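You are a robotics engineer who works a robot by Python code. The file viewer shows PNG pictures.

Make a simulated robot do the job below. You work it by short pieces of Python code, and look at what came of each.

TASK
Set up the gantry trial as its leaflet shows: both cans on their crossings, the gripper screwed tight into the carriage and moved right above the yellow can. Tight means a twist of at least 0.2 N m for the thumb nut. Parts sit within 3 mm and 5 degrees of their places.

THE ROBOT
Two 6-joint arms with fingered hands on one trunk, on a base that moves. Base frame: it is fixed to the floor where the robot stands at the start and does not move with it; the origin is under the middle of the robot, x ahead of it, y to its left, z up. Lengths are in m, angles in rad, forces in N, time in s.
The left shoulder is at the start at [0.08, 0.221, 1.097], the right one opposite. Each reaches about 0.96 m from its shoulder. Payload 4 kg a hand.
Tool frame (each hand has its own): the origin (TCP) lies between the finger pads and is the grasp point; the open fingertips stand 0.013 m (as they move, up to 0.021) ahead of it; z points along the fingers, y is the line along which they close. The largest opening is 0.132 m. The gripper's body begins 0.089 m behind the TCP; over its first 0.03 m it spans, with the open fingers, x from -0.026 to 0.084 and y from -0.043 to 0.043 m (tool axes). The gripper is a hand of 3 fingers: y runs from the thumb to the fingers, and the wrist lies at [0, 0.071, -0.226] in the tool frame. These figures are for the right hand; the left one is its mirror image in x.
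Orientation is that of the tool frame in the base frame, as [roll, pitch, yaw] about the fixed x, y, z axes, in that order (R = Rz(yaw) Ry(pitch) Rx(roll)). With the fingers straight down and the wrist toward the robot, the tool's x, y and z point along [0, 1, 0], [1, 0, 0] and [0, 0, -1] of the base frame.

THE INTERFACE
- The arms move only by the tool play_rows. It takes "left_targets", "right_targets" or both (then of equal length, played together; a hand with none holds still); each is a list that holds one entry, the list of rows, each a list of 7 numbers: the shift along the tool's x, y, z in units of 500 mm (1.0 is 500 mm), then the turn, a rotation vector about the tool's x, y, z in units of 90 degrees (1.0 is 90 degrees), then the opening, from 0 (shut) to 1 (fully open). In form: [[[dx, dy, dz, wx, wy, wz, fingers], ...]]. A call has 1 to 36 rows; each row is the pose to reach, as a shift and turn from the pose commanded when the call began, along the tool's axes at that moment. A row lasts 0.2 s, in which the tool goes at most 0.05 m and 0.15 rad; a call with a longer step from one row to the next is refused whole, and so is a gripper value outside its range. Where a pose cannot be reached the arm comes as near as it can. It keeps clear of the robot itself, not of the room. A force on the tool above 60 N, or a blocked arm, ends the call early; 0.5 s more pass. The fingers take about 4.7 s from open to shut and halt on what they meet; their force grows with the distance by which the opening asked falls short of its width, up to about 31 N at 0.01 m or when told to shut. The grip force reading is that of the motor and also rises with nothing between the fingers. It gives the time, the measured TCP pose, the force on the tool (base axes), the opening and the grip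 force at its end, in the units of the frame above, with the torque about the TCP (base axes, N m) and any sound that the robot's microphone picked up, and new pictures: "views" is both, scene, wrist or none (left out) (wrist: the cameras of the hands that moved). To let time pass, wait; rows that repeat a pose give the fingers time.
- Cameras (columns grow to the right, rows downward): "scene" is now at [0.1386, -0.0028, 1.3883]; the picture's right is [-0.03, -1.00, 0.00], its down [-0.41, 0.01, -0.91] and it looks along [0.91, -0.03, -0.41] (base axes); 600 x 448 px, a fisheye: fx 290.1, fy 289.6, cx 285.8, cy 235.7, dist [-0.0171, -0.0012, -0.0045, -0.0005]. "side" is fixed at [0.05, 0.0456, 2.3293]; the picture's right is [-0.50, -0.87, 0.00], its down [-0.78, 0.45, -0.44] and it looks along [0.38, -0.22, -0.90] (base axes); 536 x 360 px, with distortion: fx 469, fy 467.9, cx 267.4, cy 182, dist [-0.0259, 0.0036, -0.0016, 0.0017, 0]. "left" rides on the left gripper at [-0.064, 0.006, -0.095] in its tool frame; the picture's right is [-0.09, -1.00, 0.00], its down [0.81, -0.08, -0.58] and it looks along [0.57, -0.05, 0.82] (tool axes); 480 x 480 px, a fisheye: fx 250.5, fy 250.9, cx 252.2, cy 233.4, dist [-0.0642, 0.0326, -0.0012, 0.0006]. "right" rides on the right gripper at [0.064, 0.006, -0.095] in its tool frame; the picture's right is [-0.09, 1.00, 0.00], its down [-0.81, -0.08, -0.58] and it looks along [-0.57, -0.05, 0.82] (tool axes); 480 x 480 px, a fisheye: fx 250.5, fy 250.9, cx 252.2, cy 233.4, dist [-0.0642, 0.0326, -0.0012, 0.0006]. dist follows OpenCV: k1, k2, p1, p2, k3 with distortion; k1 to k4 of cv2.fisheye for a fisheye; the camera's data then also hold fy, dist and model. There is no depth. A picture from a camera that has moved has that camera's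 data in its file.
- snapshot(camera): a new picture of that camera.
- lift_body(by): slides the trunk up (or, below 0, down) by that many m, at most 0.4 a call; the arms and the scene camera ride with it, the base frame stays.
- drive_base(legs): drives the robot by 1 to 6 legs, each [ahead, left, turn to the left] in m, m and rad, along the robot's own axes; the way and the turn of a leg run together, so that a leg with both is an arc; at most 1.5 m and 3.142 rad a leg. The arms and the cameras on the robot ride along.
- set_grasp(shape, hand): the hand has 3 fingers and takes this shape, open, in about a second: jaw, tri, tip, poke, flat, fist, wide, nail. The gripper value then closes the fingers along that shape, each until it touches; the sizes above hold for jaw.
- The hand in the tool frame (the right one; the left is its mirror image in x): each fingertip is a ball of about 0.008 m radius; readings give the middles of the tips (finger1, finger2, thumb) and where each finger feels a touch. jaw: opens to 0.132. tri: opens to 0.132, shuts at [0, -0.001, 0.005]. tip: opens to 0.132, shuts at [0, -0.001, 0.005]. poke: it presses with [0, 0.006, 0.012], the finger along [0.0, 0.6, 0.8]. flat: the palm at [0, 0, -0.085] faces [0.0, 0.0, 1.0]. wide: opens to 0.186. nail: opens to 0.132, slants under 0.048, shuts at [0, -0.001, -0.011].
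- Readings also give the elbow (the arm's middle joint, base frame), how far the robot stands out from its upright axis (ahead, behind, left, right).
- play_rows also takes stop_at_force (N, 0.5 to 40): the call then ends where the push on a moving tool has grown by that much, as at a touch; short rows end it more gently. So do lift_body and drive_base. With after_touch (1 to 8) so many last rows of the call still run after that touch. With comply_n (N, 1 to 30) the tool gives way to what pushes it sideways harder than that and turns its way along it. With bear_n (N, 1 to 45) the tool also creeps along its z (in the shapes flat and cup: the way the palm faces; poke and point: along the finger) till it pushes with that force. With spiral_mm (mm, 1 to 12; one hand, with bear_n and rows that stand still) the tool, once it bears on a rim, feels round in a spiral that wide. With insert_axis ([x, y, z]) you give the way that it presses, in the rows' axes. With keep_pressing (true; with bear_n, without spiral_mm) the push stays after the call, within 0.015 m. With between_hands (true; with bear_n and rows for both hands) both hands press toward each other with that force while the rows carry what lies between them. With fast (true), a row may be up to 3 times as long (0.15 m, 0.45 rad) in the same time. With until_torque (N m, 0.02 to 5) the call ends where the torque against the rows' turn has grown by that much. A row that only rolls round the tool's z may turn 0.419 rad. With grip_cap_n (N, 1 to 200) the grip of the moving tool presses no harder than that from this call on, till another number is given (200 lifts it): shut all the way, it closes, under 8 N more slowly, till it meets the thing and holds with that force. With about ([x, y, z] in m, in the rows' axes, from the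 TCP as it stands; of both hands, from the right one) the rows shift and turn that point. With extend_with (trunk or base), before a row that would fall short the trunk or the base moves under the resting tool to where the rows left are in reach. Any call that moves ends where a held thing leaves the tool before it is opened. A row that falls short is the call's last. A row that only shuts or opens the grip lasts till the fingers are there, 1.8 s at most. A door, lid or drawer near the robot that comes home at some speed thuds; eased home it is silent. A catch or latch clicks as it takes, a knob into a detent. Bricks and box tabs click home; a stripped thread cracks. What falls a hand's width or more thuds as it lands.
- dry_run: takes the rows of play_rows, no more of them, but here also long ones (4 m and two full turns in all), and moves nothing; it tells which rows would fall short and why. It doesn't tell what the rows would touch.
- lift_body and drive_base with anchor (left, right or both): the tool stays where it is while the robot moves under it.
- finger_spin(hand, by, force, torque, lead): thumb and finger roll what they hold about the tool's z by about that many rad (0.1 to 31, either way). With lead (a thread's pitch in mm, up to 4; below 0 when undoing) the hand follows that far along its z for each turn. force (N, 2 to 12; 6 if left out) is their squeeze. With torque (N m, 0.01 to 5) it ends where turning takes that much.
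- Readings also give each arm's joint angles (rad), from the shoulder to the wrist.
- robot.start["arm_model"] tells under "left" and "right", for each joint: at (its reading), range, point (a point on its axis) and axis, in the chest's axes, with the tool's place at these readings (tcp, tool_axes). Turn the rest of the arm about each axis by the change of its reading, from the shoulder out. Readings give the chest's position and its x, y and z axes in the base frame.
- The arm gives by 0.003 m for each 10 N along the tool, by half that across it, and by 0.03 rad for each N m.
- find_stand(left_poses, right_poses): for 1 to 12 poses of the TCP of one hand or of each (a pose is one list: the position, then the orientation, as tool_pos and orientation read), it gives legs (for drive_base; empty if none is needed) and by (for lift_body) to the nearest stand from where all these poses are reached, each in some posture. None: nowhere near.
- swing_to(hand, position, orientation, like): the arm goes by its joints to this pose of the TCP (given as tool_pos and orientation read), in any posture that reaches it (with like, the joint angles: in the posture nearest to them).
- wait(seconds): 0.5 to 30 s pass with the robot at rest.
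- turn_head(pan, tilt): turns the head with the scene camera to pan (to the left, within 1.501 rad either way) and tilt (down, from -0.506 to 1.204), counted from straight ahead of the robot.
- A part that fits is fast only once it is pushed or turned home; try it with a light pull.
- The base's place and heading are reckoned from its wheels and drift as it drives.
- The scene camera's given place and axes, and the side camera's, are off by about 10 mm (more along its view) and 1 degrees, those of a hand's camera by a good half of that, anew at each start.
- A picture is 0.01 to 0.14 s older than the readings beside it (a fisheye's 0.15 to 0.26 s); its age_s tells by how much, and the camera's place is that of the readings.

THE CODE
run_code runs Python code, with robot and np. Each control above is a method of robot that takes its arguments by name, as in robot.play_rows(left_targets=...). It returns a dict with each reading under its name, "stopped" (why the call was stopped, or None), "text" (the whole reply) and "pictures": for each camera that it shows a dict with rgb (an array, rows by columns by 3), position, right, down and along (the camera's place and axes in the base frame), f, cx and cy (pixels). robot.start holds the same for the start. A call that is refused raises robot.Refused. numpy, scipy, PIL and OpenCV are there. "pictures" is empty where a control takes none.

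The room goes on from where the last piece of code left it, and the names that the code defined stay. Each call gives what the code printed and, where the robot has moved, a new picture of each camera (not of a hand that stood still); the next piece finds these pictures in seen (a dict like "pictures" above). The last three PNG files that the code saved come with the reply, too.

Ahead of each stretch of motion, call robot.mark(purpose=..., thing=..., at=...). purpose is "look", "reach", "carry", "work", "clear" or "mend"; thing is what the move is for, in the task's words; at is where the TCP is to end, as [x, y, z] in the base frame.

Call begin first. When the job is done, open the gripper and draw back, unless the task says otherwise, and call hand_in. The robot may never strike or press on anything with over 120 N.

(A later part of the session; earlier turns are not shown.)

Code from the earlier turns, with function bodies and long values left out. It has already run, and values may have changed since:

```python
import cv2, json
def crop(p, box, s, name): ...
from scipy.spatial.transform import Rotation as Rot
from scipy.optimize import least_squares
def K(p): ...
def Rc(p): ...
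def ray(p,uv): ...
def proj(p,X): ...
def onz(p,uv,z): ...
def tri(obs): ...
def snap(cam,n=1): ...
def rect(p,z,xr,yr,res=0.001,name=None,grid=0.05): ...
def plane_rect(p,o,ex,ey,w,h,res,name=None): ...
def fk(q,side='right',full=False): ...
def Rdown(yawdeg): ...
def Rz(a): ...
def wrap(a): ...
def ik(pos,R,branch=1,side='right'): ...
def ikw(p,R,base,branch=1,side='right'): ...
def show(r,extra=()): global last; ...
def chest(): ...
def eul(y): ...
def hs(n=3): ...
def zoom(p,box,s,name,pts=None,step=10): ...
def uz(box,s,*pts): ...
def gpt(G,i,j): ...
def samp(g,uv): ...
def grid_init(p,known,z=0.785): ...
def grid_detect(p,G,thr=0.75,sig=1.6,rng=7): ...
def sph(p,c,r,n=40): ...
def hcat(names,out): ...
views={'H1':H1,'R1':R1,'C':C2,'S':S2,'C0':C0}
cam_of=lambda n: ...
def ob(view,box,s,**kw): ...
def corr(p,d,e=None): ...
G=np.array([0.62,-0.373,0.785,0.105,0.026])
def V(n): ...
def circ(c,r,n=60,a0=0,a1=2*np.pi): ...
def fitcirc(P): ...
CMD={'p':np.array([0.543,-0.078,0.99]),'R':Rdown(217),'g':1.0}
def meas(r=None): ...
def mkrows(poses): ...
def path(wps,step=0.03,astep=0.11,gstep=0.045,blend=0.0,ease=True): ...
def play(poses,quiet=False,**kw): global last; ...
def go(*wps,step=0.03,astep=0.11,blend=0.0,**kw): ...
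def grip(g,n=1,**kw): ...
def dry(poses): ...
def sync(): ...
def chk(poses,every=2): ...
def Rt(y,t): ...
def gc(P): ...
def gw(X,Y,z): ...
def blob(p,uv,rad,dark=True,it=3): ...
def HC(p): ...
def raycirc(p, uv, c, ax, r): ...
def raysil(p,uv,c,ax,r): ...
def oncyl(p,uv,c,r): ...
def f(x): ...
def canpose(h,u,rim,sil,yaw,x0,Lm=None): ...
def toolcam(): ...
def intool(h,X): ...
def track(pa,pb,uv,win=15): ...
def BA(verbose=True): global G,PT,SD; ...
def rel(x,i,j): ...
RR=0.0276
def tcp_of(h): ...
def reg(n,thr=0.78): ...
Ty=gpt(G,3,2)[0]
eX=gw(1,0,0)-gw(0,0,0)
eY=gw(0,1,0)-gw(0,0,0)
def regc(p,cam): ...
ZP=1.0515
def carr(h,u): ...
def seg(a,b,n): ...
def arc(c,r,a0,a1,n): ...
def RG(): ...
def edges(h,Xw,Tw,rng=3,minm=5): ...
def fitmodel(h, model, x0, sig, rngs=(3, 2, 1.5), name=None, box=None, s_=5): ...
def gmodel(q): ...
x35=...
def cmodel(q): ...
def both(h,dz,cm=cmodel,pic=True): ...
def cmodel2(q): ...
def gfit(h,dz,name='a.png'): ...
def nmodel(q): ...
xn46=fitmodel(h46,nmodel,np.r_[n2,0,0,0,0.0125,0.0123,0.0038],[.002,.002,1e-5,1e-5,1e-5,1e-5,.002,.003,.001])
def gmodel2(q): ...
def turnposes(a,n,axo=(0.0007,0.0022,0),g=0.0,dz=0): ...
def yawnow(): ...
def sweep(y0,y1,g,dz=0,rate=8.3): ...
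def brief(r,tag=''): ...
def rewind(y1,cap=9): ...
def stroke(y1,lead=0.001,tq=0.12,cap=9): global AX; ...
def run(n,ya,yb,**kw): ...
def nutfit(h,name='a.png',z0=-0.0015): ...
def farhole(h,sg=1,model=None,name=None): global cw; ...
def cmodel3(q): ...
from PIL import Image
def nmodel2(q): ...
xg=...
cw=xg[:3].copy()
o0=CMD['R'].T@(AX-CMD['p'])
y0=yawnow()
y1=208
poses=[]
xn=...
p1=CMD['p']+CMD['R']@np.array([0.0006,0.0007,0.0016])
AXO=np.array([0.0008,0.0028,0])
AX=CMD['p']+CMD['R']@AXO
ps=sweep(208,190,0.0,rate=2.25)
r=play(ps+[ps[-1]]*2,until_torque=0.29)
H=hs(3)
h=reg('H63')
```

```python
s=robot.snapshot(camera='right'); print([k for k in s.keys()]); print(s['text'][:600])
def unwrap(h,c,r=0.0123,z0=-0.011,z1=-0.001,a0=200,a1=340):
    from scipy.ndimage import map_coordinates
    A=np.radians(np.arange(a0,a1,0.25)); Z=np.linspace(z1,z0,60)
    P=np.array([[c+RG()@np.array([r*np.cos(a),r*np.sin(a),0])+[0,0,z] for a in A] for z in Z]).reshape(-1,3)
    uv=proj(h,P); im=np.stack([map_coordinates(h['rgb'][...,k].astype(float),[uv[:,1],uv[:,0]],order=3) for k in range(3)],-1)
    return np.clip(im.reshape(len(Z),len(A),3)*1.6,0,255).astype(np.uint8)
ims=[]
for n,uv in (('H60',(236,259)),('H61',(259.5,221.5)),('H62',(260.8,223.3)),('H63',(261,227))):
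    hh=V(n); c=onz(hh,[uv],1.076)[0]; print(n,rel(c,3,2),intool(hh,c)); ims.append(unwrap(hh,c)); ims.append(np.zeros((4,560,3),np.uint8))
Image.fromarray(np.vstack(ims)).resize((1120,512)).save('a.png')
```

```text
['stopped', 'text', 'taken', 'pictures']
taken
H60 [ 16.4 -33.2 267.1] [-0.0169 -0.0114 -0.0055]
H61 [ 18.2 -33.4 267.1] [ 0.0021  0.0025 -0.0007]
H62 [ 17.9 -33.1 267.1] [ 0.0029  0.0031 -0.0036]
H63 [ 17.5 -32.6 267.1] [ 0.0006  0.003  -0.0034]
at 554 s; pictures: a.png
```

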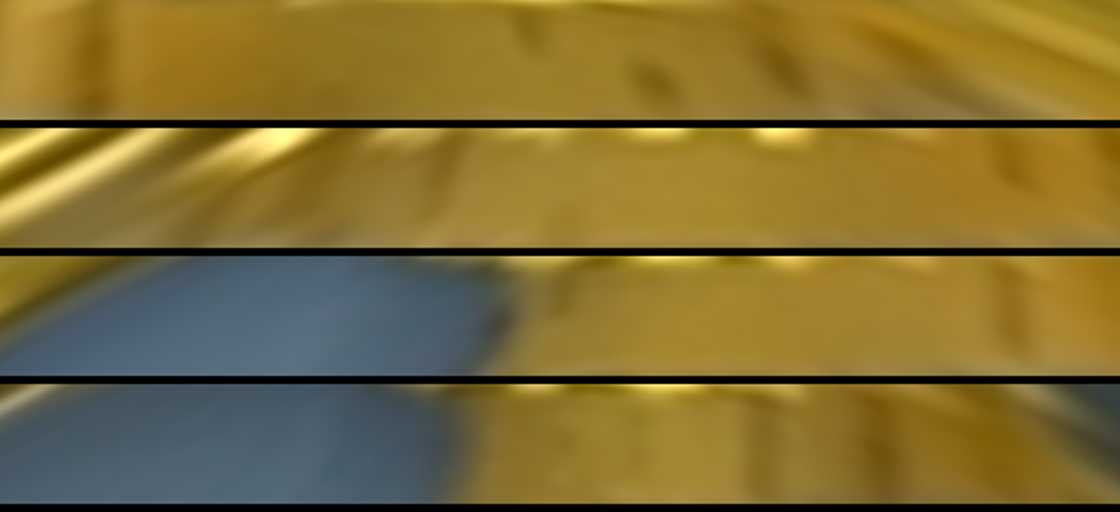

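```python
ps=sweep(190,181,0.0,rate=2.25)
# follow the rolling of the tips a little so that the carriage is not pushed
ps=[(p+R@np.array([-0.0006*(i+1)/len(ps),0,0]),R,g) for i,(p,R,g) in enumerate(ps)]
r=play(ps+[ps[-1]],grip_cap_n=31)
M=[r['right_moment'][2]]
for i in range(3):
    r=robot.wait(seconds=0.5); last=r; M.append(r['right_moment'][2])
print(M,np.mean(M),r['right_ft_force'],r.get('right_touch'),r['right_fingertips'])
H=hs(3); views['H64']=H; h=reg('H64')
print(tcp_of(h)[0], meas()[0], CMD['p'],yawnow())
zoom(H,(195,170,325,280),6,'a.png')
```

```text
stopped None
time_s 555.4
right_tool_pos [0.636, -0.4533, 1.0727]
right_orientation [3.135, 0.011, -3.12]
right_ft_force [-3.7, -0.6, -0.3]
right_moment [0.04, -0.03, 0.39]
right_width 0.0179
right_grip_force 31.0
right_fingertips [[0.0122, 0.0134, 0.004], [-0.0114, 0.0177, 0.0047], [0.0005, -0.0154, 0.0033]]
right_joint angles [0.283, 0.199, 0.0, 1.712, 2.489, 1.641, 1.134]
chest position [0.1245, -0.0412, 1.582]
** right_touch [[0.007, 0.0114, 0.0054], [-0.0088, 0.0133, 0.0049], [0.0002, -0.0092, 0.0027]]
** right joints allow a turn about the tool's z of [0.524, -0.698]
** stops so far 1, the hardest at 61 N
meas-cmd mm [-0.8  0.1 -0.8] mrad [  6.8 -10.9   4.2]
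[0.39, 0.35, 0.3, 0.31] 0.3375 [-3.3, -0.3, -0.1] [[0.0067, 0.0116, 0.0049], [-0.0093, 0.0134, 0.0052], [0.0004, -0.0097, 0.0024]] [[0.0122, 0.0134, 0.004], [-0.0121, 0.0174, 0.0046], [0.0005, -0.0154, 0.0033]]
H64 26 ev [ 1.2 -0.1 -1.5  0.8 -1.5 -2.2] rms 0.13
[ 0.637  -0.4542  1.0726] [ 0.6361 -0.4532  1.0728] [ 0.6368 -0.4534  1.0735] 181.0
at 557 s; pictures: scene, right, side, a.png
```

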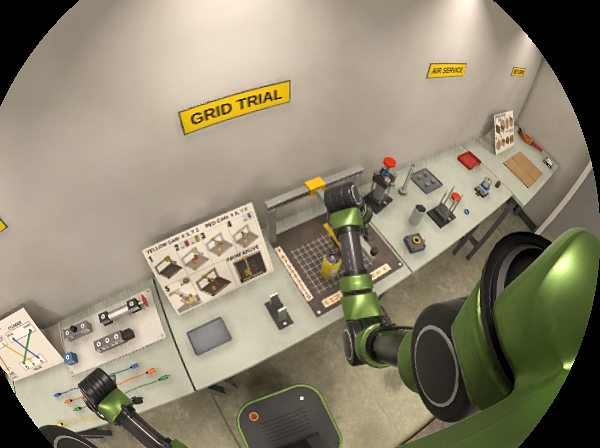

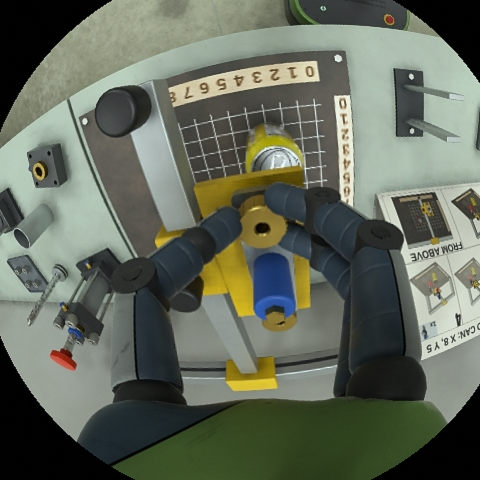

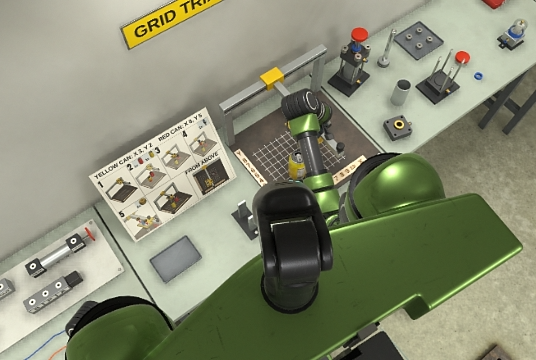

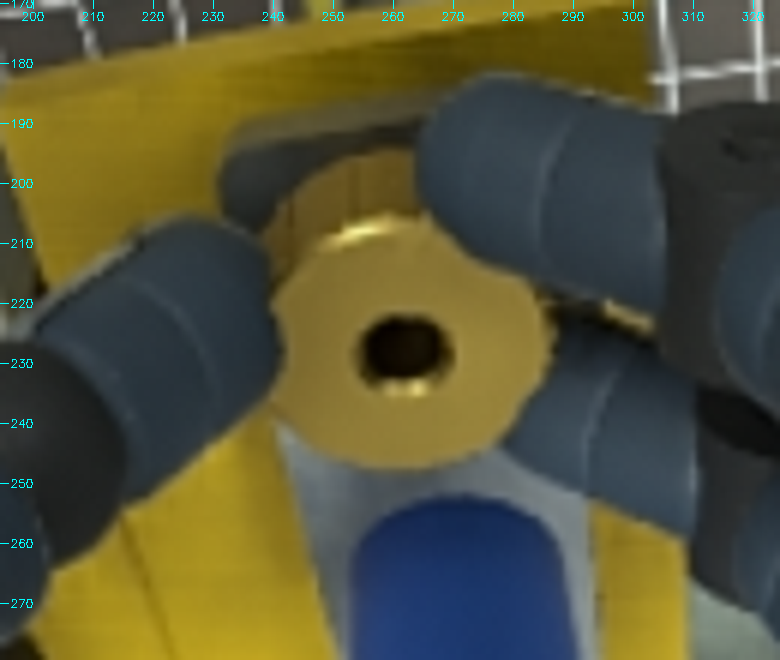

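```python
tc=toolcam()
def onx(uv,x):
    d=ray(tc,[uv])[0]; o=np.array(tc['position']); return o+d*(x-o[0])/d[0]
print('open .29 f1 tip',onx((305,194),0.012),'joint',onx((345,196),0.022),'joint2',onx((397,237),0.024))
print('open .29 th tip',onx((203,220),0.0),'joint',onx((176,243),0.0),'joint2',onx((115,281),0.013))
print('closed f1 tip',onx((276,195),0.012),'joint',onx((320,194),0.022),'joint2',onx((380,233),0.024))
c=onz(h,[(262,228.5)],1.076)[0]; print(rel(c,3,2)); cw=c+0.042*eY; cw[2]=ZP
K=cw+0.0575*eX+0.0015*eY; K[2]=1.078; print(K)
h60=V('H60'); K60=xg[:3]+0.0575*eX+0.0015*eY; K60[2]=1.078
zoom(views['H60'],(150,270,220,345),10,'a.png',proj(h60,np.vstack([circ(K60,0.012),circ(K60-[0,0,0.016],0.012)])))
for yw,tl in ((178,15),(178,0),(160,10),(150,15),(140,15),(130,20),(120,20),(110,25),(100,25)):
    print(yw,tl); chk([(np.r_[K[:2],1.072],Rt(yw,tl),0.28)])
```

```text
open .29 f1 tip [0.012  0.0262 0.0063] joint [ 0.022   0.0389 -0.0169] joint2 [ 0.024   0.0466 -0.0493]
open .29 th tip [ 0.     -0.028   0.0086] joint [ 0.     -0.0388 -0.0108] joint2 [ 0.013  -0.0506 -0.0497]
closed f1 tip [0.012  0.0117 0.0072] joint [ 0.022   0.0287 -0.0141] joint2 [ 0.024   0.0414 -0.0464]
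[ 16.9 -31.1 267.1]
[ 0.6867 -0.5032  1.078 ]
178 15
[ 0.687 -0.503  1.072] [0.37 0.23 1.64 2.56 1.4  1.29] 0.000 m 0.30 j4 [ 0.32 -0.31  1.23]
178 0
[ 0.687 -0.503  1.072] [0.34 0.38 1.44 2.48 1.58 1.18] 0.000 m 0.38 j4 [ 0.37 -0.32  1.25]
160 10
[ 0.687 -0.503  1.072] [0.33 0.33 1.51 2.44 1.65 1.52] 0.000 m 0.35 j5 [ 0.35 -0.31  1.24]
150 15
[ 0.687 -0.503  1.072] [0.31 0.31 1.52 2.4  1.71 1.72] 0.000 m 0.30 j5 [ 0.35 -0.31  1.24]
140 15
[ 0.687 -0.503  1.072] [0.3  0.35 1.46 2.38 1.82 1.87] 0.000 m 0.19 j5 [ 0.36 -0.31  1.24]
130 20
[ 0.687 -0.503  1.072] [0.27 0.35 1.44 2.35 1.88 2.08] 0.000 m 0.13 j5 [ 0.36 -0.31  1.24]
120 20
[ 0.687 -0.503  1.072] [0.27 0.4  1.37 2.36 1.99 2.23] 0.000 m 0.02 j5 [ 0.38 -0.31  1.25]
110 25
[ 0.687 -0.503  1.072] [0.24 0.43 1.31 2.35 2.05 2.44] 0.000 m -0.05 j5 [ 0.39 -0.31  1.26]
100 25
[ 0.687 -0.503  1.072] [0.25 0.49 1.21 2.41 2.14 2.61] 0.000 m -0.14 j5 [ 0.41 -0.31  1.27]
at 557 s; pictures: a.png
```

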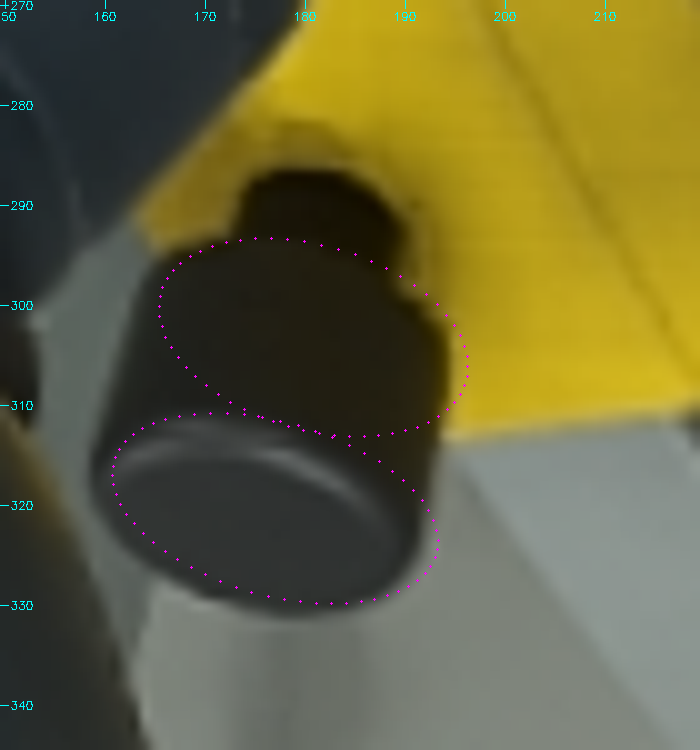

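```python
AXO=np.array([0.0,0.0034,0]); AX=CMD['p']+CMD['R']@AXO
off=np.array([17.1,10.0])*1e-3
d=-(off[0]*eX+off[1]*eY)
ps=sweep(181,189,0.0,rate=2.7)
robot.mark(purpose="mend",thing="carriage with the gripper, back above the yellow can",at=list(map(float,ps[-1][0]+d)))
r=play(ps,grip_cap_n=28)
print(r.get('right_touch'))
if abs(r['right_moment'][2])<0.16 and min(r['right_fingertips'][0][1],r['right_fingertips'][1][1])>0.012:
    r=go((CMD['p']+d,None,0.0),step=0.003,stop_at_force=15)
    print(r.get('right_touch'))
H=hs(3); views['H65']=H; h=reg('H65')
print(tcp_of(h)[0], meas()[0], CMD['p'],yawnow())
zoom(H,(190,160,330,340),5,'a.png')
```

```text
stopped None
time_s 558.1
right_tool_pos [0.6385, -0.4539, 1.0738]
right_orientation [3.131, 0.008, -2.991]
right_ft_force [-2.2, 1.1, -0.3]
right_moment [0.0, -0.02, 0.02]
right_width 0.0175
right_grip_force 19.7
right_fingertips [[0.0122, 0.0134, 0.004], [-0.0121, 0.0174, 0.0046], [0.0005, -0.0154, 0.0033]]
right_joint angles [0.29, 0.182, 0.0, 1.735, 2.532, 1.573, 1.025]
chest position [0.1245, -0.0409, 1.582]
** right_touch [[0.0069, 0.0106, 0.0037], [-0.0088, 0.0134, 0.0051], [-0.0012, -0.0093, 0.0031]]
** right joints allow a turn about the tool's z of [0.698, -0.524]
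** stops so far 1, the hardest at 61 N
meas-cmd mm [ 1.3 -0.5  0.3] mrad [11.7 -6.3 -6.4]
[[0.0069, 0.0106, 0.0037], [-0.0088, 0.0134, 0.0051], [-0.0012, -0.0093, 0.0031]]
stopped None
time_s 560.2
right_tool_pos [0.6284, -0.4395, 1.0738]
right_orientation [3.138, 0.015, -2.993]
right_ft_force [5.0, -4.2, 0.3]
right_moment [-0.04, -0.03, -0.04]
right_width 0.0169
right_grip_force 27.8
right_fingertips [[0.0123, 0.0123, 0.0034], [-0.0117, 0.0158, 0.0055], [0.0001, -0.0153, 0.0036]]
right_joint angles [0.262, 0.141, 0.0, 1.787, 2.519, 1.592, 1.044]
chest position [0.125, -0.0414, 1.5813]
** right_touch [[0.0069, 0.0085, 0.0048], [-0.0091, 0.0122, 0.0059], [-0.0005, -0.0107, 0.0028]]
** right joints allow a turn about the tool's z of [0.698, -0.524]
** stops so far 1, the hardest at 61 N
meas-cmd mm [ 3.  -2.   0.3] mrad [  5.8 -14.3  -8.5]
[[0.0069, 0.0085, 0.0048], [-0.0091, 0.0122, 0.0059], [-0.0005, -0.0107, 0.0028]]
H65 23 ev [ 0.5 -0.2 -0.9  1.1 -0.8 -0.9] rms 0.15
[ 0.6284 -0.4401  1.0729] [ 0.6284 -0.4395  1.0738] [ 0.6254 -0.4375  1.0735] 188.99999999999997
at 560 s; pictures: scene, right, side, a.png
```

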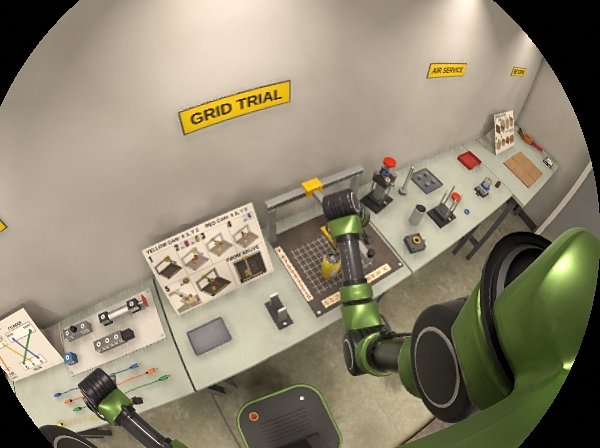

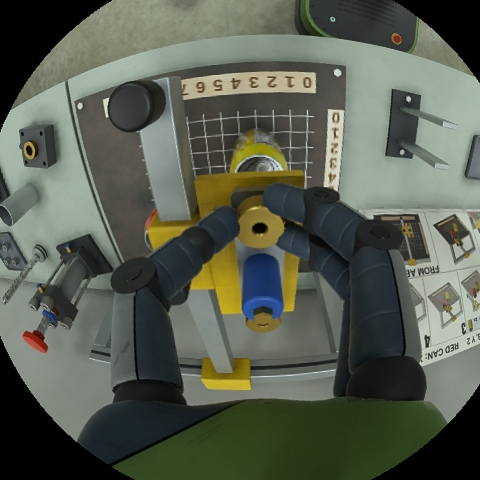

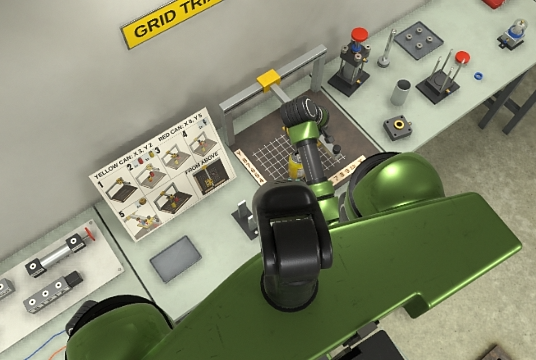

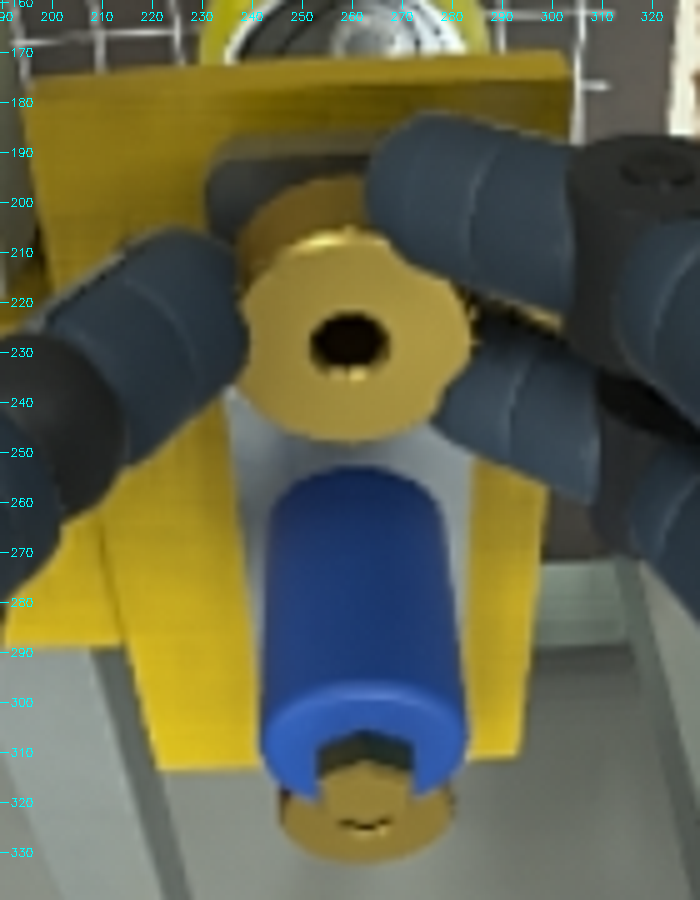

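```python
def gmodel3(q):
    w,l,rh,rc,hy=q
    return np.vstack([seg((w,-0.016,0),(w,0.015,0),12),seg((-w,-0.004,0),(-w,0.02,0),10),seg((0.0,-l,0),(0.009,-l,0),5),arc((0,0,0),rc,215,325,12),arc((0,0,0.0335),rc,-15,35,6),arc((0,0,0.0335),rc,145,195,6)])
def carr(h,uv,name='b.png'):
    global cw
    c=onz(h,[uv],1.0757)[0]
    xn=fitmodel(h,lambda q:np.vstack([arc((0,0,0),q[0],35,135,14),arc((0,0,0),q[2],0,340,16),arc((0,0,-q[1]),q[0],270,315,6)]),np.r_[c,0,0,0,xn46[6:]],[.002,.002,.0003,.003,.003,1e-5,1e-5,1e-5,1e-5],rngs=(2,1.5))
    print('by nut',rel(xn[:3]+0.042*eY,3,2),intool(h,xn[:3]))
    c0=xn[:3]+0.042*eY; c0[2]=1.0578
    xg=fitmodel(h,gmodel3,np.r_[c0,x35[3:]],[.003,.003,.0004,.002,.002,.01]+[1e-5]*5,rngs=(3,2,1.5),name=name,box=(190,160,330,340),s_=5)
    print('by gripper',rel(xg[:3],3,2),np.round(xg[3:6]*1000))
    cw=xg[:3].copy(); cw[2]=ZP
    xc=fitmodel(h,cmodel3,np.r_[cw,0,0,0],[.003,.003,.0002,.002,.002,.003],rngs=(3,2,1.5),name='c.png',box=(190,160,330,340),s_=5)
    print('by carriage',rel(xc[:3],3,2),np.round(xc[3:6]*1000))
carr(h,(259.4,227.7))
```

```text
n 36 rms 0.45 sd [0.2 0.1 0.3 3.6 3.  0.  0.  0.  0. ]
by nut [  3.2   3.6 266.9] [-0.0005  0.0022 -0.0029]
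n 49 rms 0.29 sd [0.2 0.1 0.2 2.  1.8 5.9 0.  0.  0.  0.  0. ]
by gripper [  3.4   4.8 249.1] [-0.  0. -3.]
n 23 rms 0.24 sd [0.1 0.1 0.2 2.  2.  1.8]
by carriage [  3.3   4.7 242.6] [ 0. -0. -1.]
at 560 s; pictures: b.png, c.png
```

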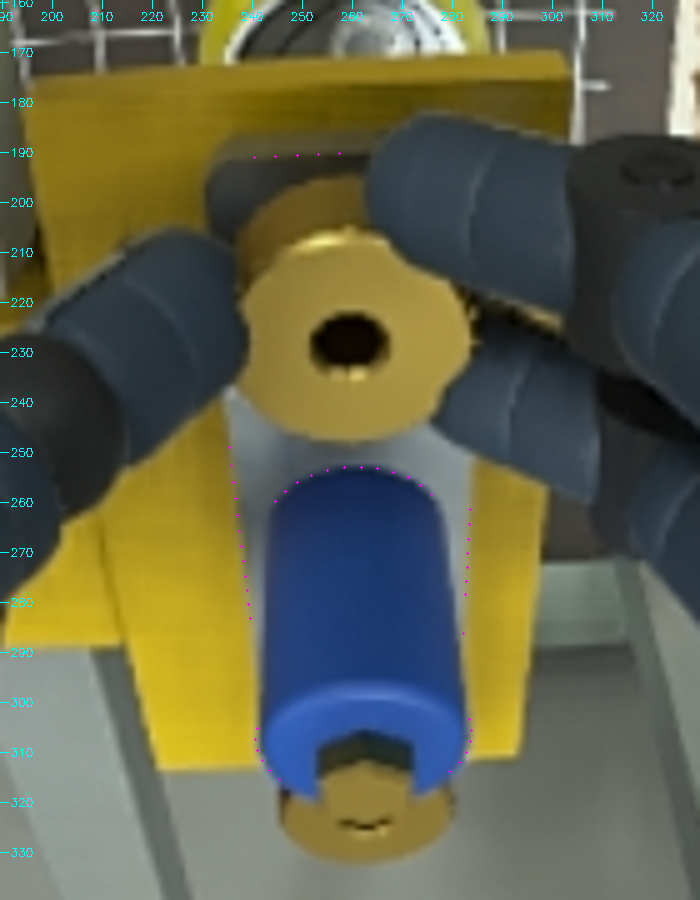

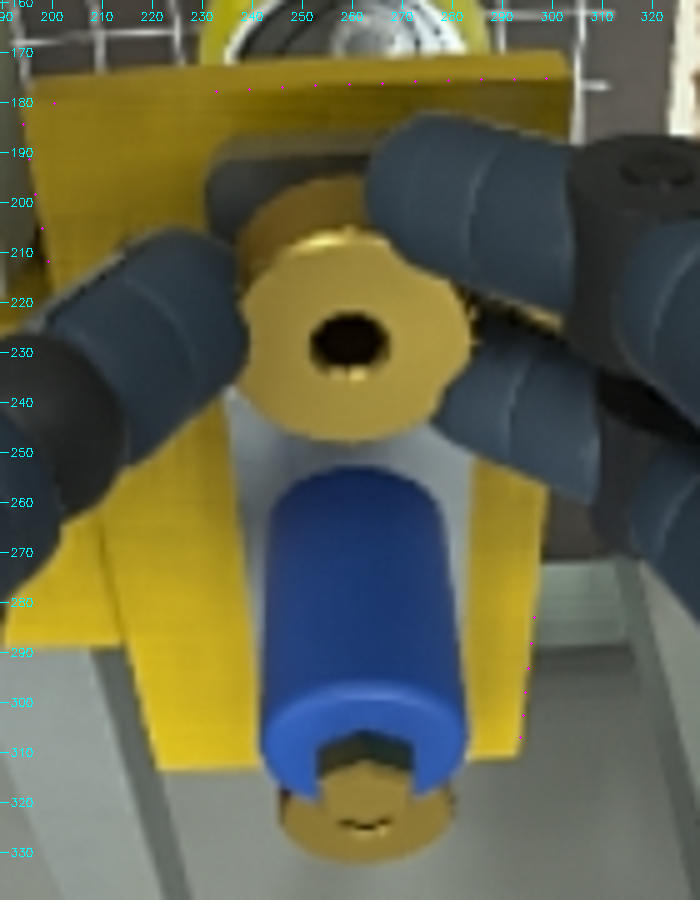

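```python
d=-(0.0033*eX+0.0049*eY)
robot.mark(purpose="mend",thing="carriage with the gripper, back above the yellow can",at=list(map(float,CMD['p']+d)))
r=go((CMD['p']+d,None,0.0),step=0.002,stop_at_force=12)
print(r.get('right_touch'))
H=hs(4); views['H66']=H; h=reg('H66')
print(tcp_of(h)[0], meas()[0], CMD['p'],yawnow())
carr(h,(259.4,228.2))
```

```text
stopped None
time_s 561.5
right_tool_pos [0.6233, -0.4383, 1.0727]
right_orientation [3.137, 0.012, -2.993]
right_ft_force [4.1, -3.0, -0.3]
right_moment [-0.02, -0.04, -0.05]
right_width 0.0169
right_grip_force 28.3
right_fingertips [[0.0123, 0.0123, 0.0034], [-0.0117, 0.0158, 0.0055], [0.0001, -0.0153, 0.0036]]
right_joint angles [0.257, 0.129, 0.0, 1.805, 2.517, 1.597, 1.044]
chest position [0.1252, -0.0416, 1.5812]
** right_touch [[0.007, 0.0088, 0.0042], [-0.0083, 0.0118, 0.0044], [-0.0006, -0.0107, 0.0023]]
** right joints allow a turn about the tool's z of [0.698, -0.524]
** stops so far 1, the hardest at 61 N
meas-cmd mm [ 3.1 -3.6 -0.8] mrad [  6.4 -11.2  -8.5]
[[0.007, 0.0088, 0.0042], [-0.0083, 0.0118, 0.0044], [-0.0006, -0.0107, 0.0023]]
H66 19 ev [ 0.4 -0.1 -0.2  0.1 -0.9 -1.5] rms 0.15
[ 0.6244 -0.4375  1.0729] [ 0.6233 -0.4383  1.0727] [ 0.6202 -0.4347  1.0735] 188.99999999999997
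n 36 rms 0.47 sd [0.2 0.1 0.3 3.3 3.  0.  0.  0.  0. ]
by nut [  0.2  -0.2 266.8] [-0.0004  0.0021 -0.0028]
n 49 rms 0.30 sd [0.2 0.1 0.2 2.  1.8 6.  0.  0.  0.  0.  0. ]
by gripper [  0.3   1.  249. ] [-0.  0. -2.]
n 23 rms 0.26 sd [0.1 0.1 0.2 2.  2.  1.8]
by carriage [  0.2   0.9 242.5] [ 0. -0. -1.]
at 562 s; pictures: scene, right, side, b.png, c.png
```

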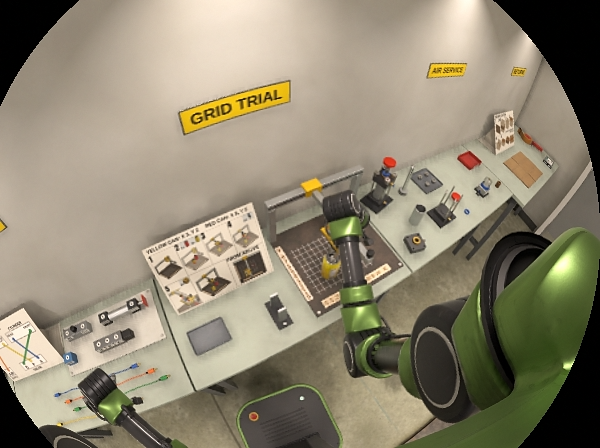

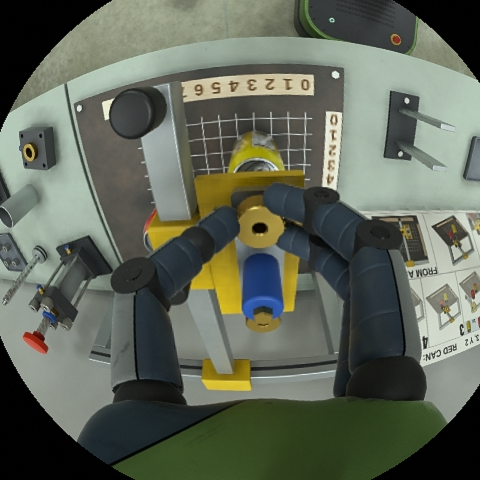

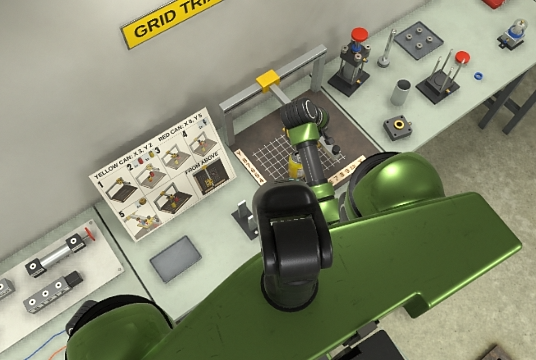

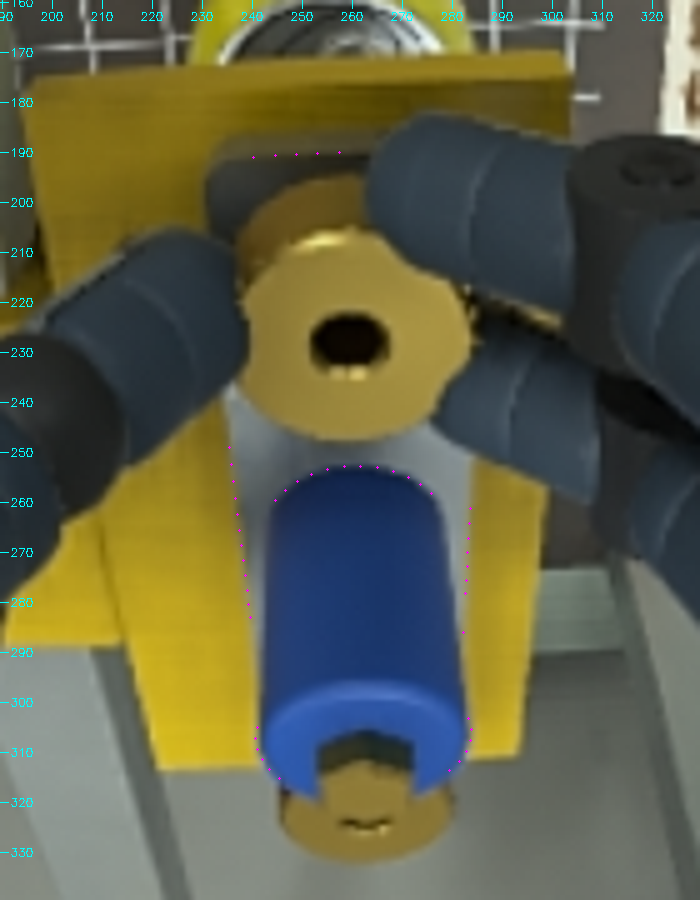

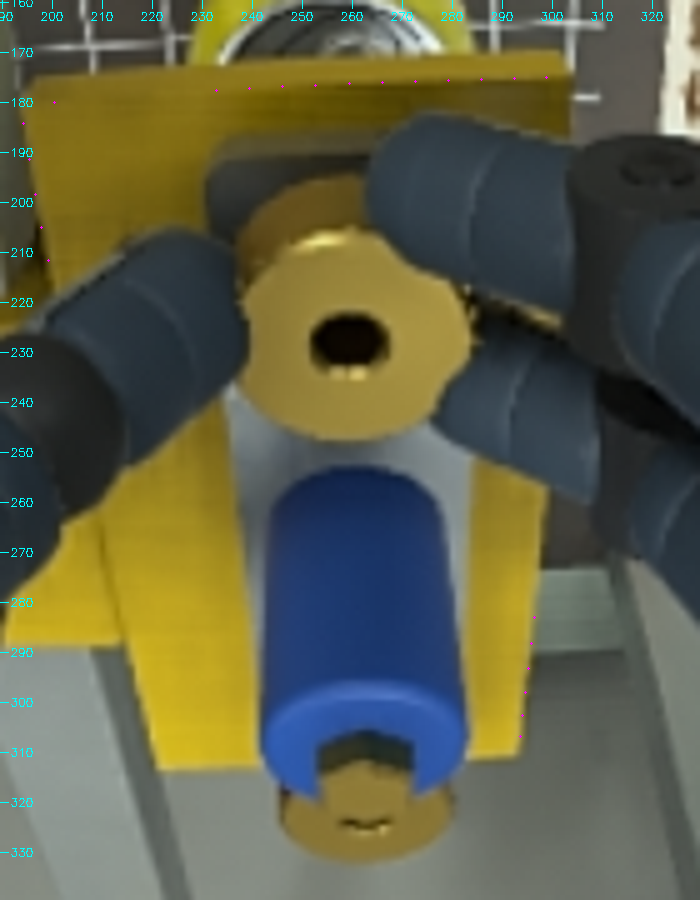

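```python
p1=CMD['p']-0.0007*eY
robot.mark(purpose="clear",thing="near thumb nut",at=list(map(float,p1+[0,0,0.06])))
r=play([(p1,CMD['R'],0.0),(p1,CMD['R'],0.27),(p1,CMD['R'],0.27)])
print(r.get('right_touch'))
H=hs(4); views['H67']=H; h=reg('H67')
print(tcp_of(h)[0], meas()[0], CMD['p'],yawnow())
g=cv2.GaussianBlur(H['rgb'].astype(float).sum(2),(0,0),2.5); sub=g[218:245,248:270]; v,u=np.unravel_index(sub.argmin(),sub.shape); print(u+248,v+218)
carr(h,(u+248,v+218+0.5))
```

```text
stopped None
time_s 563.0
right_tool_pos [0.62, -0.4341, 1.0729]
right_orientation [3.135, 0.009, -2.99]
right_ft_force [0.5, -0.5, 0.2]
right_moment [-0.01, 0.0, 0.0]
right_width 0.0364
right_grip_force 0.1
right_fingertips [[0.0126, 0.0252, 0.0048], [-0.012, 0.0255, 0.0053], [-0.0002, -0.0269, 0.0039]]
right_joint angles [0.257, 0.126, 0.0, 1.808, 2.52, 1.602, 1.04]
chest position [0.1251, -0.041, 1.5823]
** left_mean force [0.0, -0.05, -0.02]
** right_mean force [-0.1, 0.29, 0.28]
** right joints allow a turn about the tool's z of [0.698, -0.524]
** stops so far 1, the hardest at 61 N
meas-cmd mm [ 0.5  0.7 -0.6] mrad [ 7.9 -7.9 -5.5]
None
H67 23 ev [-0.3 -0.6  0.5 -0.9  0.3 -0.7] rms 0.16
[ 0.6211 -0.4342  1.0732] [ 0.62   -0.4341  1.0729] [ 0.6195 -0.4348  1.0735] 188.99999999999997
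255 232
n 36 rms 0.47 sd [0.2 0.1 0.3 3.  3.  0.  0.  0.  0. ]
by nut [ -1.3  -0.4 266.9] [-0.003  -0.0001 -0.0026]
n 49 rms 0.23 sd [0.2 0.1 0.2 2.  1.8 5.6 0.  0.  0.  0.  0. ]
by gripper [ -1.    1.  248.7] [-0. -0. -1.]
n 22 rms 0.34 sd [0.1 0.1 0.2 2.  2.  2. ]
by carriage [ -1.    0.7 242.5] [ 0.  0. -2.]
at 563 s; pictures: scene, right, side, b.png, c.png
```

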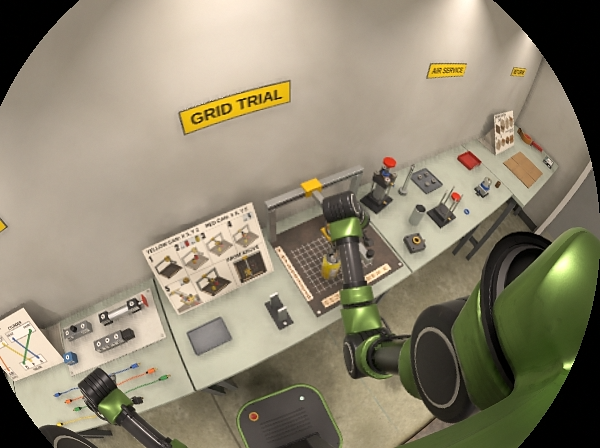

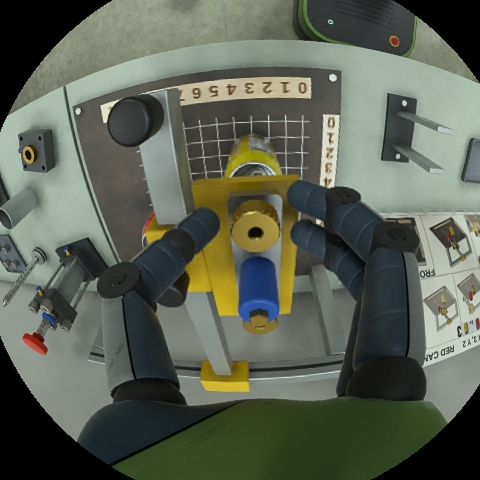

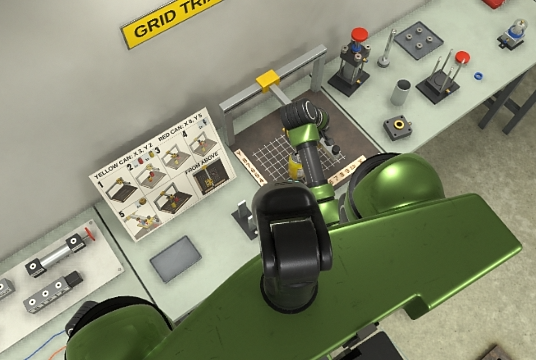

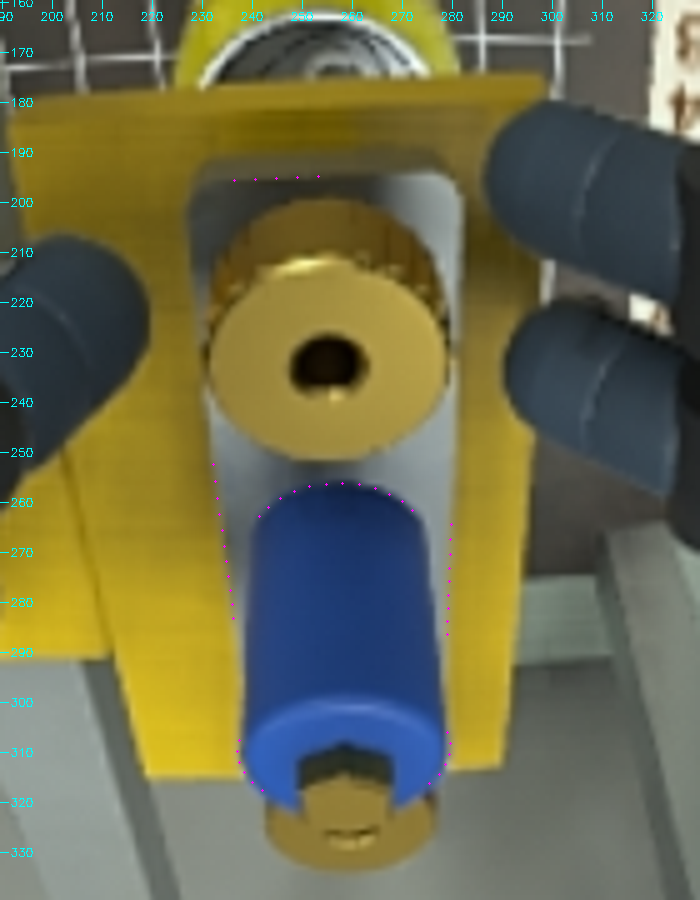

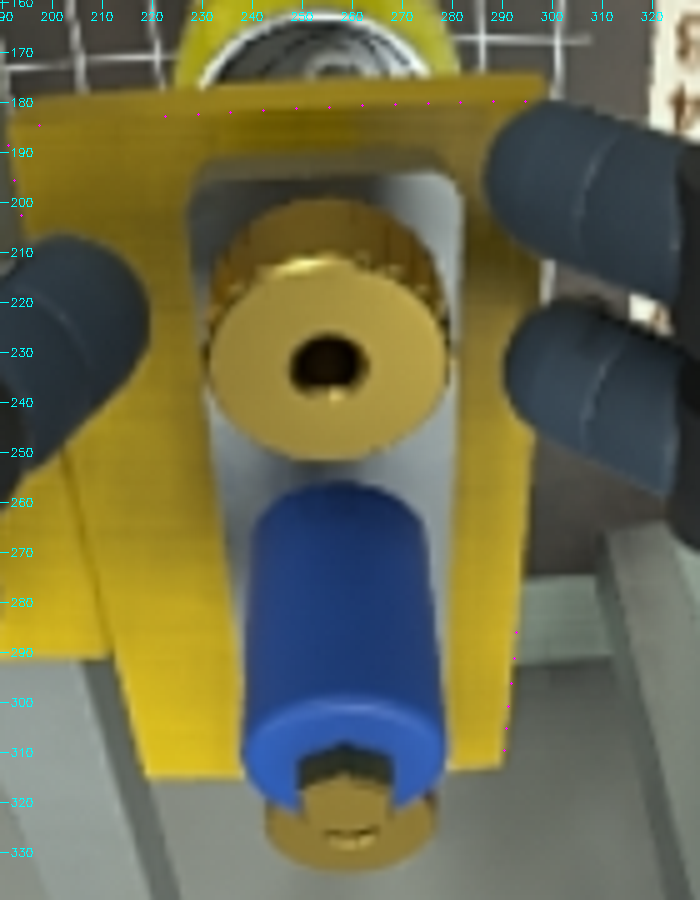

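```python
def canmodel(q):
    return arc((0,0,0),q[0],222,318,24)
for n in ('H60','H63','H64','H65','H67'):
    hh=V(n)
    a0,a1=(222,318) if n in ('H65','H67') else (195,345)
    xc=fitmodel(hh,lambda q:arc((0,0,0),q[0],a0,a1,24),np.r_[gw(3*G[4],2*G[4],G[2]+0.122) if False else np.r_[Ty[:2],G[2]+0.122],0,0,0,RR],[.003,.003,.0002,.001,.001,1e-5,1e-5],rngs=(2,1.5,1.2),name='a.png' if n=='H67' else ('b.png' if n=='H60' else None),box=(220,125,310,210),s_=8)
    print(n,'can',rel(xc[:3],3,2))
print(Ty, rel(np.r_[Ty[:2],G[2]],3,2))
```

```text
n 20 rms 0.36 sd [0.2 0.2 0.2 1.  1.  0.  0. ]
H60 can [ -1.1   0.2 122. ]
n 17 rms 0.44 sd [0.2 0.2 0.2 1.  1.  0.  0. ]
H63 can [ -0.9   0.6 122. ]
n 22 rms 0.43 sd [0.2 0.2 0.2 1.  1.  0.  0. ]
H64 can [ -0.8   0.5 122. ]
n 22 rms 0.39 sd [0.2 0.2 0.2 1.  1.  0.  0. ]
H65 can [ -0.9   0.5 122. ]
n 22 rms 0.34 sd [0.2 0.3 0.2 1.  1.  0.  0. ]
H67 can [ -0.4   1.  122. ]
[ 0.6663 -0.4305  0.8089] [ 0. -0.  0.]
at 563 s; pictures: b.png, a.png
```

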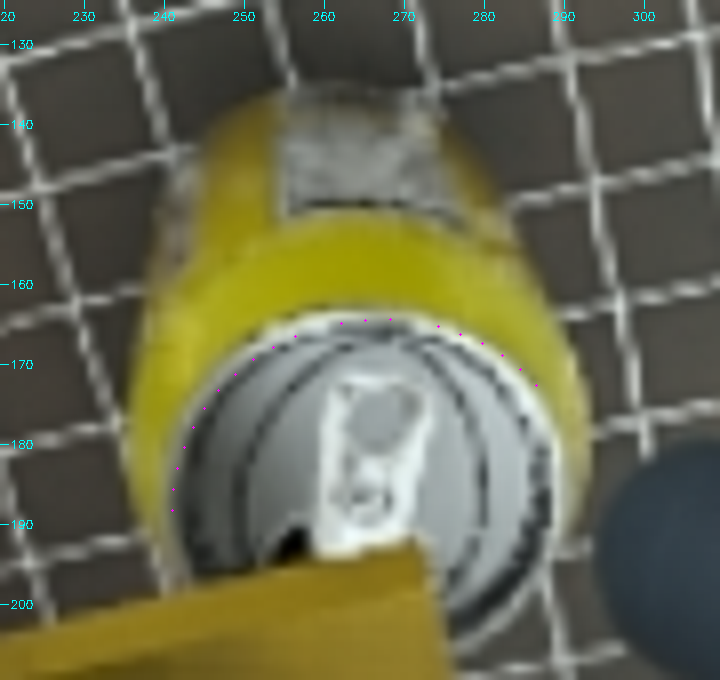

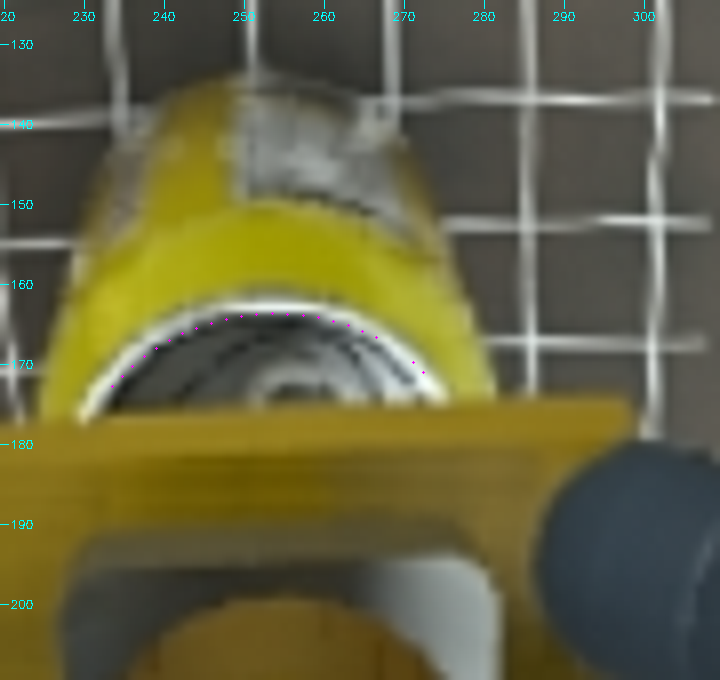

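```python
from scipy.ndimage import map_coordinates
def samp(im,uv): return map_coordinates(im,[uv[:,1],uv[:,0]],order=3)
for n,(a0,a1) in (('H60',(130,345)),('H63',(185,350)),('H64',(185,350)),('H65',(215,325)),('H67',(215,325))):
    hh=V(n); im=hh['rgb'].astype(float); c=np.r_[Ty[:2],G[2]+0.122]
    A=np.radians(np.arange(a0,a1,5)); rs=np.arange(0.025,0.0305,0.0001); out=[]
    for a in A:
        d=np.cos(a)*eX+np.sin(a)*eY; v=samp(im.min(2),proj(hh,c+rs[:,None]*d)); out.append(rs[v.argmax()])
    out=np.array(out); ok=(out>0.0251)&(out<0.0303)
    B=np.c_[np.cos(A),np.sin(A)][ok]
    s=least_squares(lambda x:(B@x-(out[ok]-RR)*1000),[0,0],loss='soft_l1',f_scale=0.3).x
    s2=least_squares(lambda x:(B@x[:2]+x[2]-(out[ok]-RR)*1000),[0,0,0],loss='soft_l1',f_scale=0.3).x
    # outline
    yl=(im[...,0]+im[...,1])/2-im[...,2]; e=[]
    for z in (0.085,0.09,0.095,0.1):
        cc=np.r_[Ty[:2],G[2]+z]; v=cc-hh['position']; v[2]=0; D=np.linalg.norm(v); v/=D; t=np.cross(v,[0,0,1]); sn=0.033/D; ee=[]
        for sg in (1,-1):
            d=sg*t*np.sqrt(1-sn*sn)-v*sn; r2=np.arange(0.029,0.038,0.0001); w=samp(im[...,:2].mean(2),proj(hh,cc+r2[:,None]*d)); ee.append(r2[np.gradient(w).argmin()])
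        e.append([(ee[0]-ee[1])/2*1000,(ee[0]+ee[1])/2*1000])
    print(n,np.round(s,1),np.round(s2,1),'outline dx,r',np.round(np.median(e,0),1))
```

```text
H60 [ 1.1 -0.2] [ 0.4 -1.5 -1.2] outline dx,r [ 0.4 33.8]
H63 [0.8 0.3] [ 0.8 -1.8 -1.7] outline dx,r [-1.  34.5]
H64 [0.7 0.2] [ 0.6 -1.6 -1.5] outline dx,r [-0.1 33.8]
H65 [ 0.9 -0.2] [ 0.8 -2.3 -1.8] outline dx,r [ 0.2 33.8]
H67 [ 0.5 -0.1] [ 0.5 -2.2 -1.9] outline dx,r [ 0.2 33.9]
at 563 s; pictures: none, as the robot has not moved
```

```python
P67=CMD['p'].copy(); R_=CMD['R']
def hole(H,box=(245,212,285,245)):
    g=cv2.GaussianBlur(H['rgb'].astype(float).sum(2),(0,0),2.5); sub=g[box[1]:box[3],box[0]:box[2]]; v,u=np.unravel_index(sub.argmin(),sub.shape); return (u+box[0],v+box[1]+0.5)
pa=P67+R_@np.array([-0.002,-0.0085,0]); pb=P67+R_@np.array([0.0018,-0.0138,0])
robot.mark(purpose="mend",thing="carriage with the gripper, right above the yellow can",at=list(map(float,pb)))
r=go((pa,None,0.27),(pb,None,0.27),step=0.0025,stop_at_force=12)
print(r.get('right_touch'))
H=hs(4); views['H68']=H; h=reg('H68')
print(tcp_of(h)[0], meas()[0], CMD['p'],hole(H))
carr(h,hole(H))
```

```text
stopped None
time_s 565.3
right_tool_pos [0.6219, -0.4472, 1.0743]
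right_orientation [3.133, 0.011, -2.99]
right_ft_force [2.0, 4.2, 0.7]
right_moment [0.04, 0.0, -0.01]
right_width 0.0376
right_grip_force 0.1
right_fingertips [[0.0119, 0.0255, 0.0056], [-0.0118, 0.0296, 0.0065], [-0.0002, -0.0269, 0.0039]]
right_joint angles [0.29, 0.138, 0.0, 1.798, 2.532, 1.585, 1.018]
chest position [0.1244, -0.0392, 1.5823]
** right_touch [None, [-0.0105, 0.0239, 0.0059], None]
** right joints allow a turn about the tool's z of [0.698, -0.524]
** stops so far 1, the hardest at 61 N
meas-cmd mm [2.  1.5 0.8] mrad [10.2 -9.5 -5.4]
[None, [-0.0105, 0.0239, 0.0059], None]
H68 23 ev [-0.  -0.2  0.1  1.7 -0.7  1. ] rms 0.14
[ 0.6222 -0.4478  1.0742] [ 0.6219 -0.4472  1.0743] [ 0.6199 -0.4487  1.0735] (np.int64(281), np.float64(230.5))
n 36 rms 0.46 sd [0.2 0.1 0.3 3.  3.  0.  0.  0.  0. ]
by nut [ -0.3  -0.6 266.8] [-0.0038  0.0126 -0.0013]
n 48 rms 0.35 sd [0.2 0.1 0.2 2.  1.9 6.4 0.  0.  0.  0.  0. ]
by gripper [ -0.3   0.5 249. ] [-0. -0.  0.]
n 26 rms 0.18 sd [0.1 0.1 0.2 2.  2.  1.8]
by carriage [ -0.4   0.4 242.6] [ 0.  0. -1.]
at 565 s; pictures: scene, right, side, b.png, c.png
```

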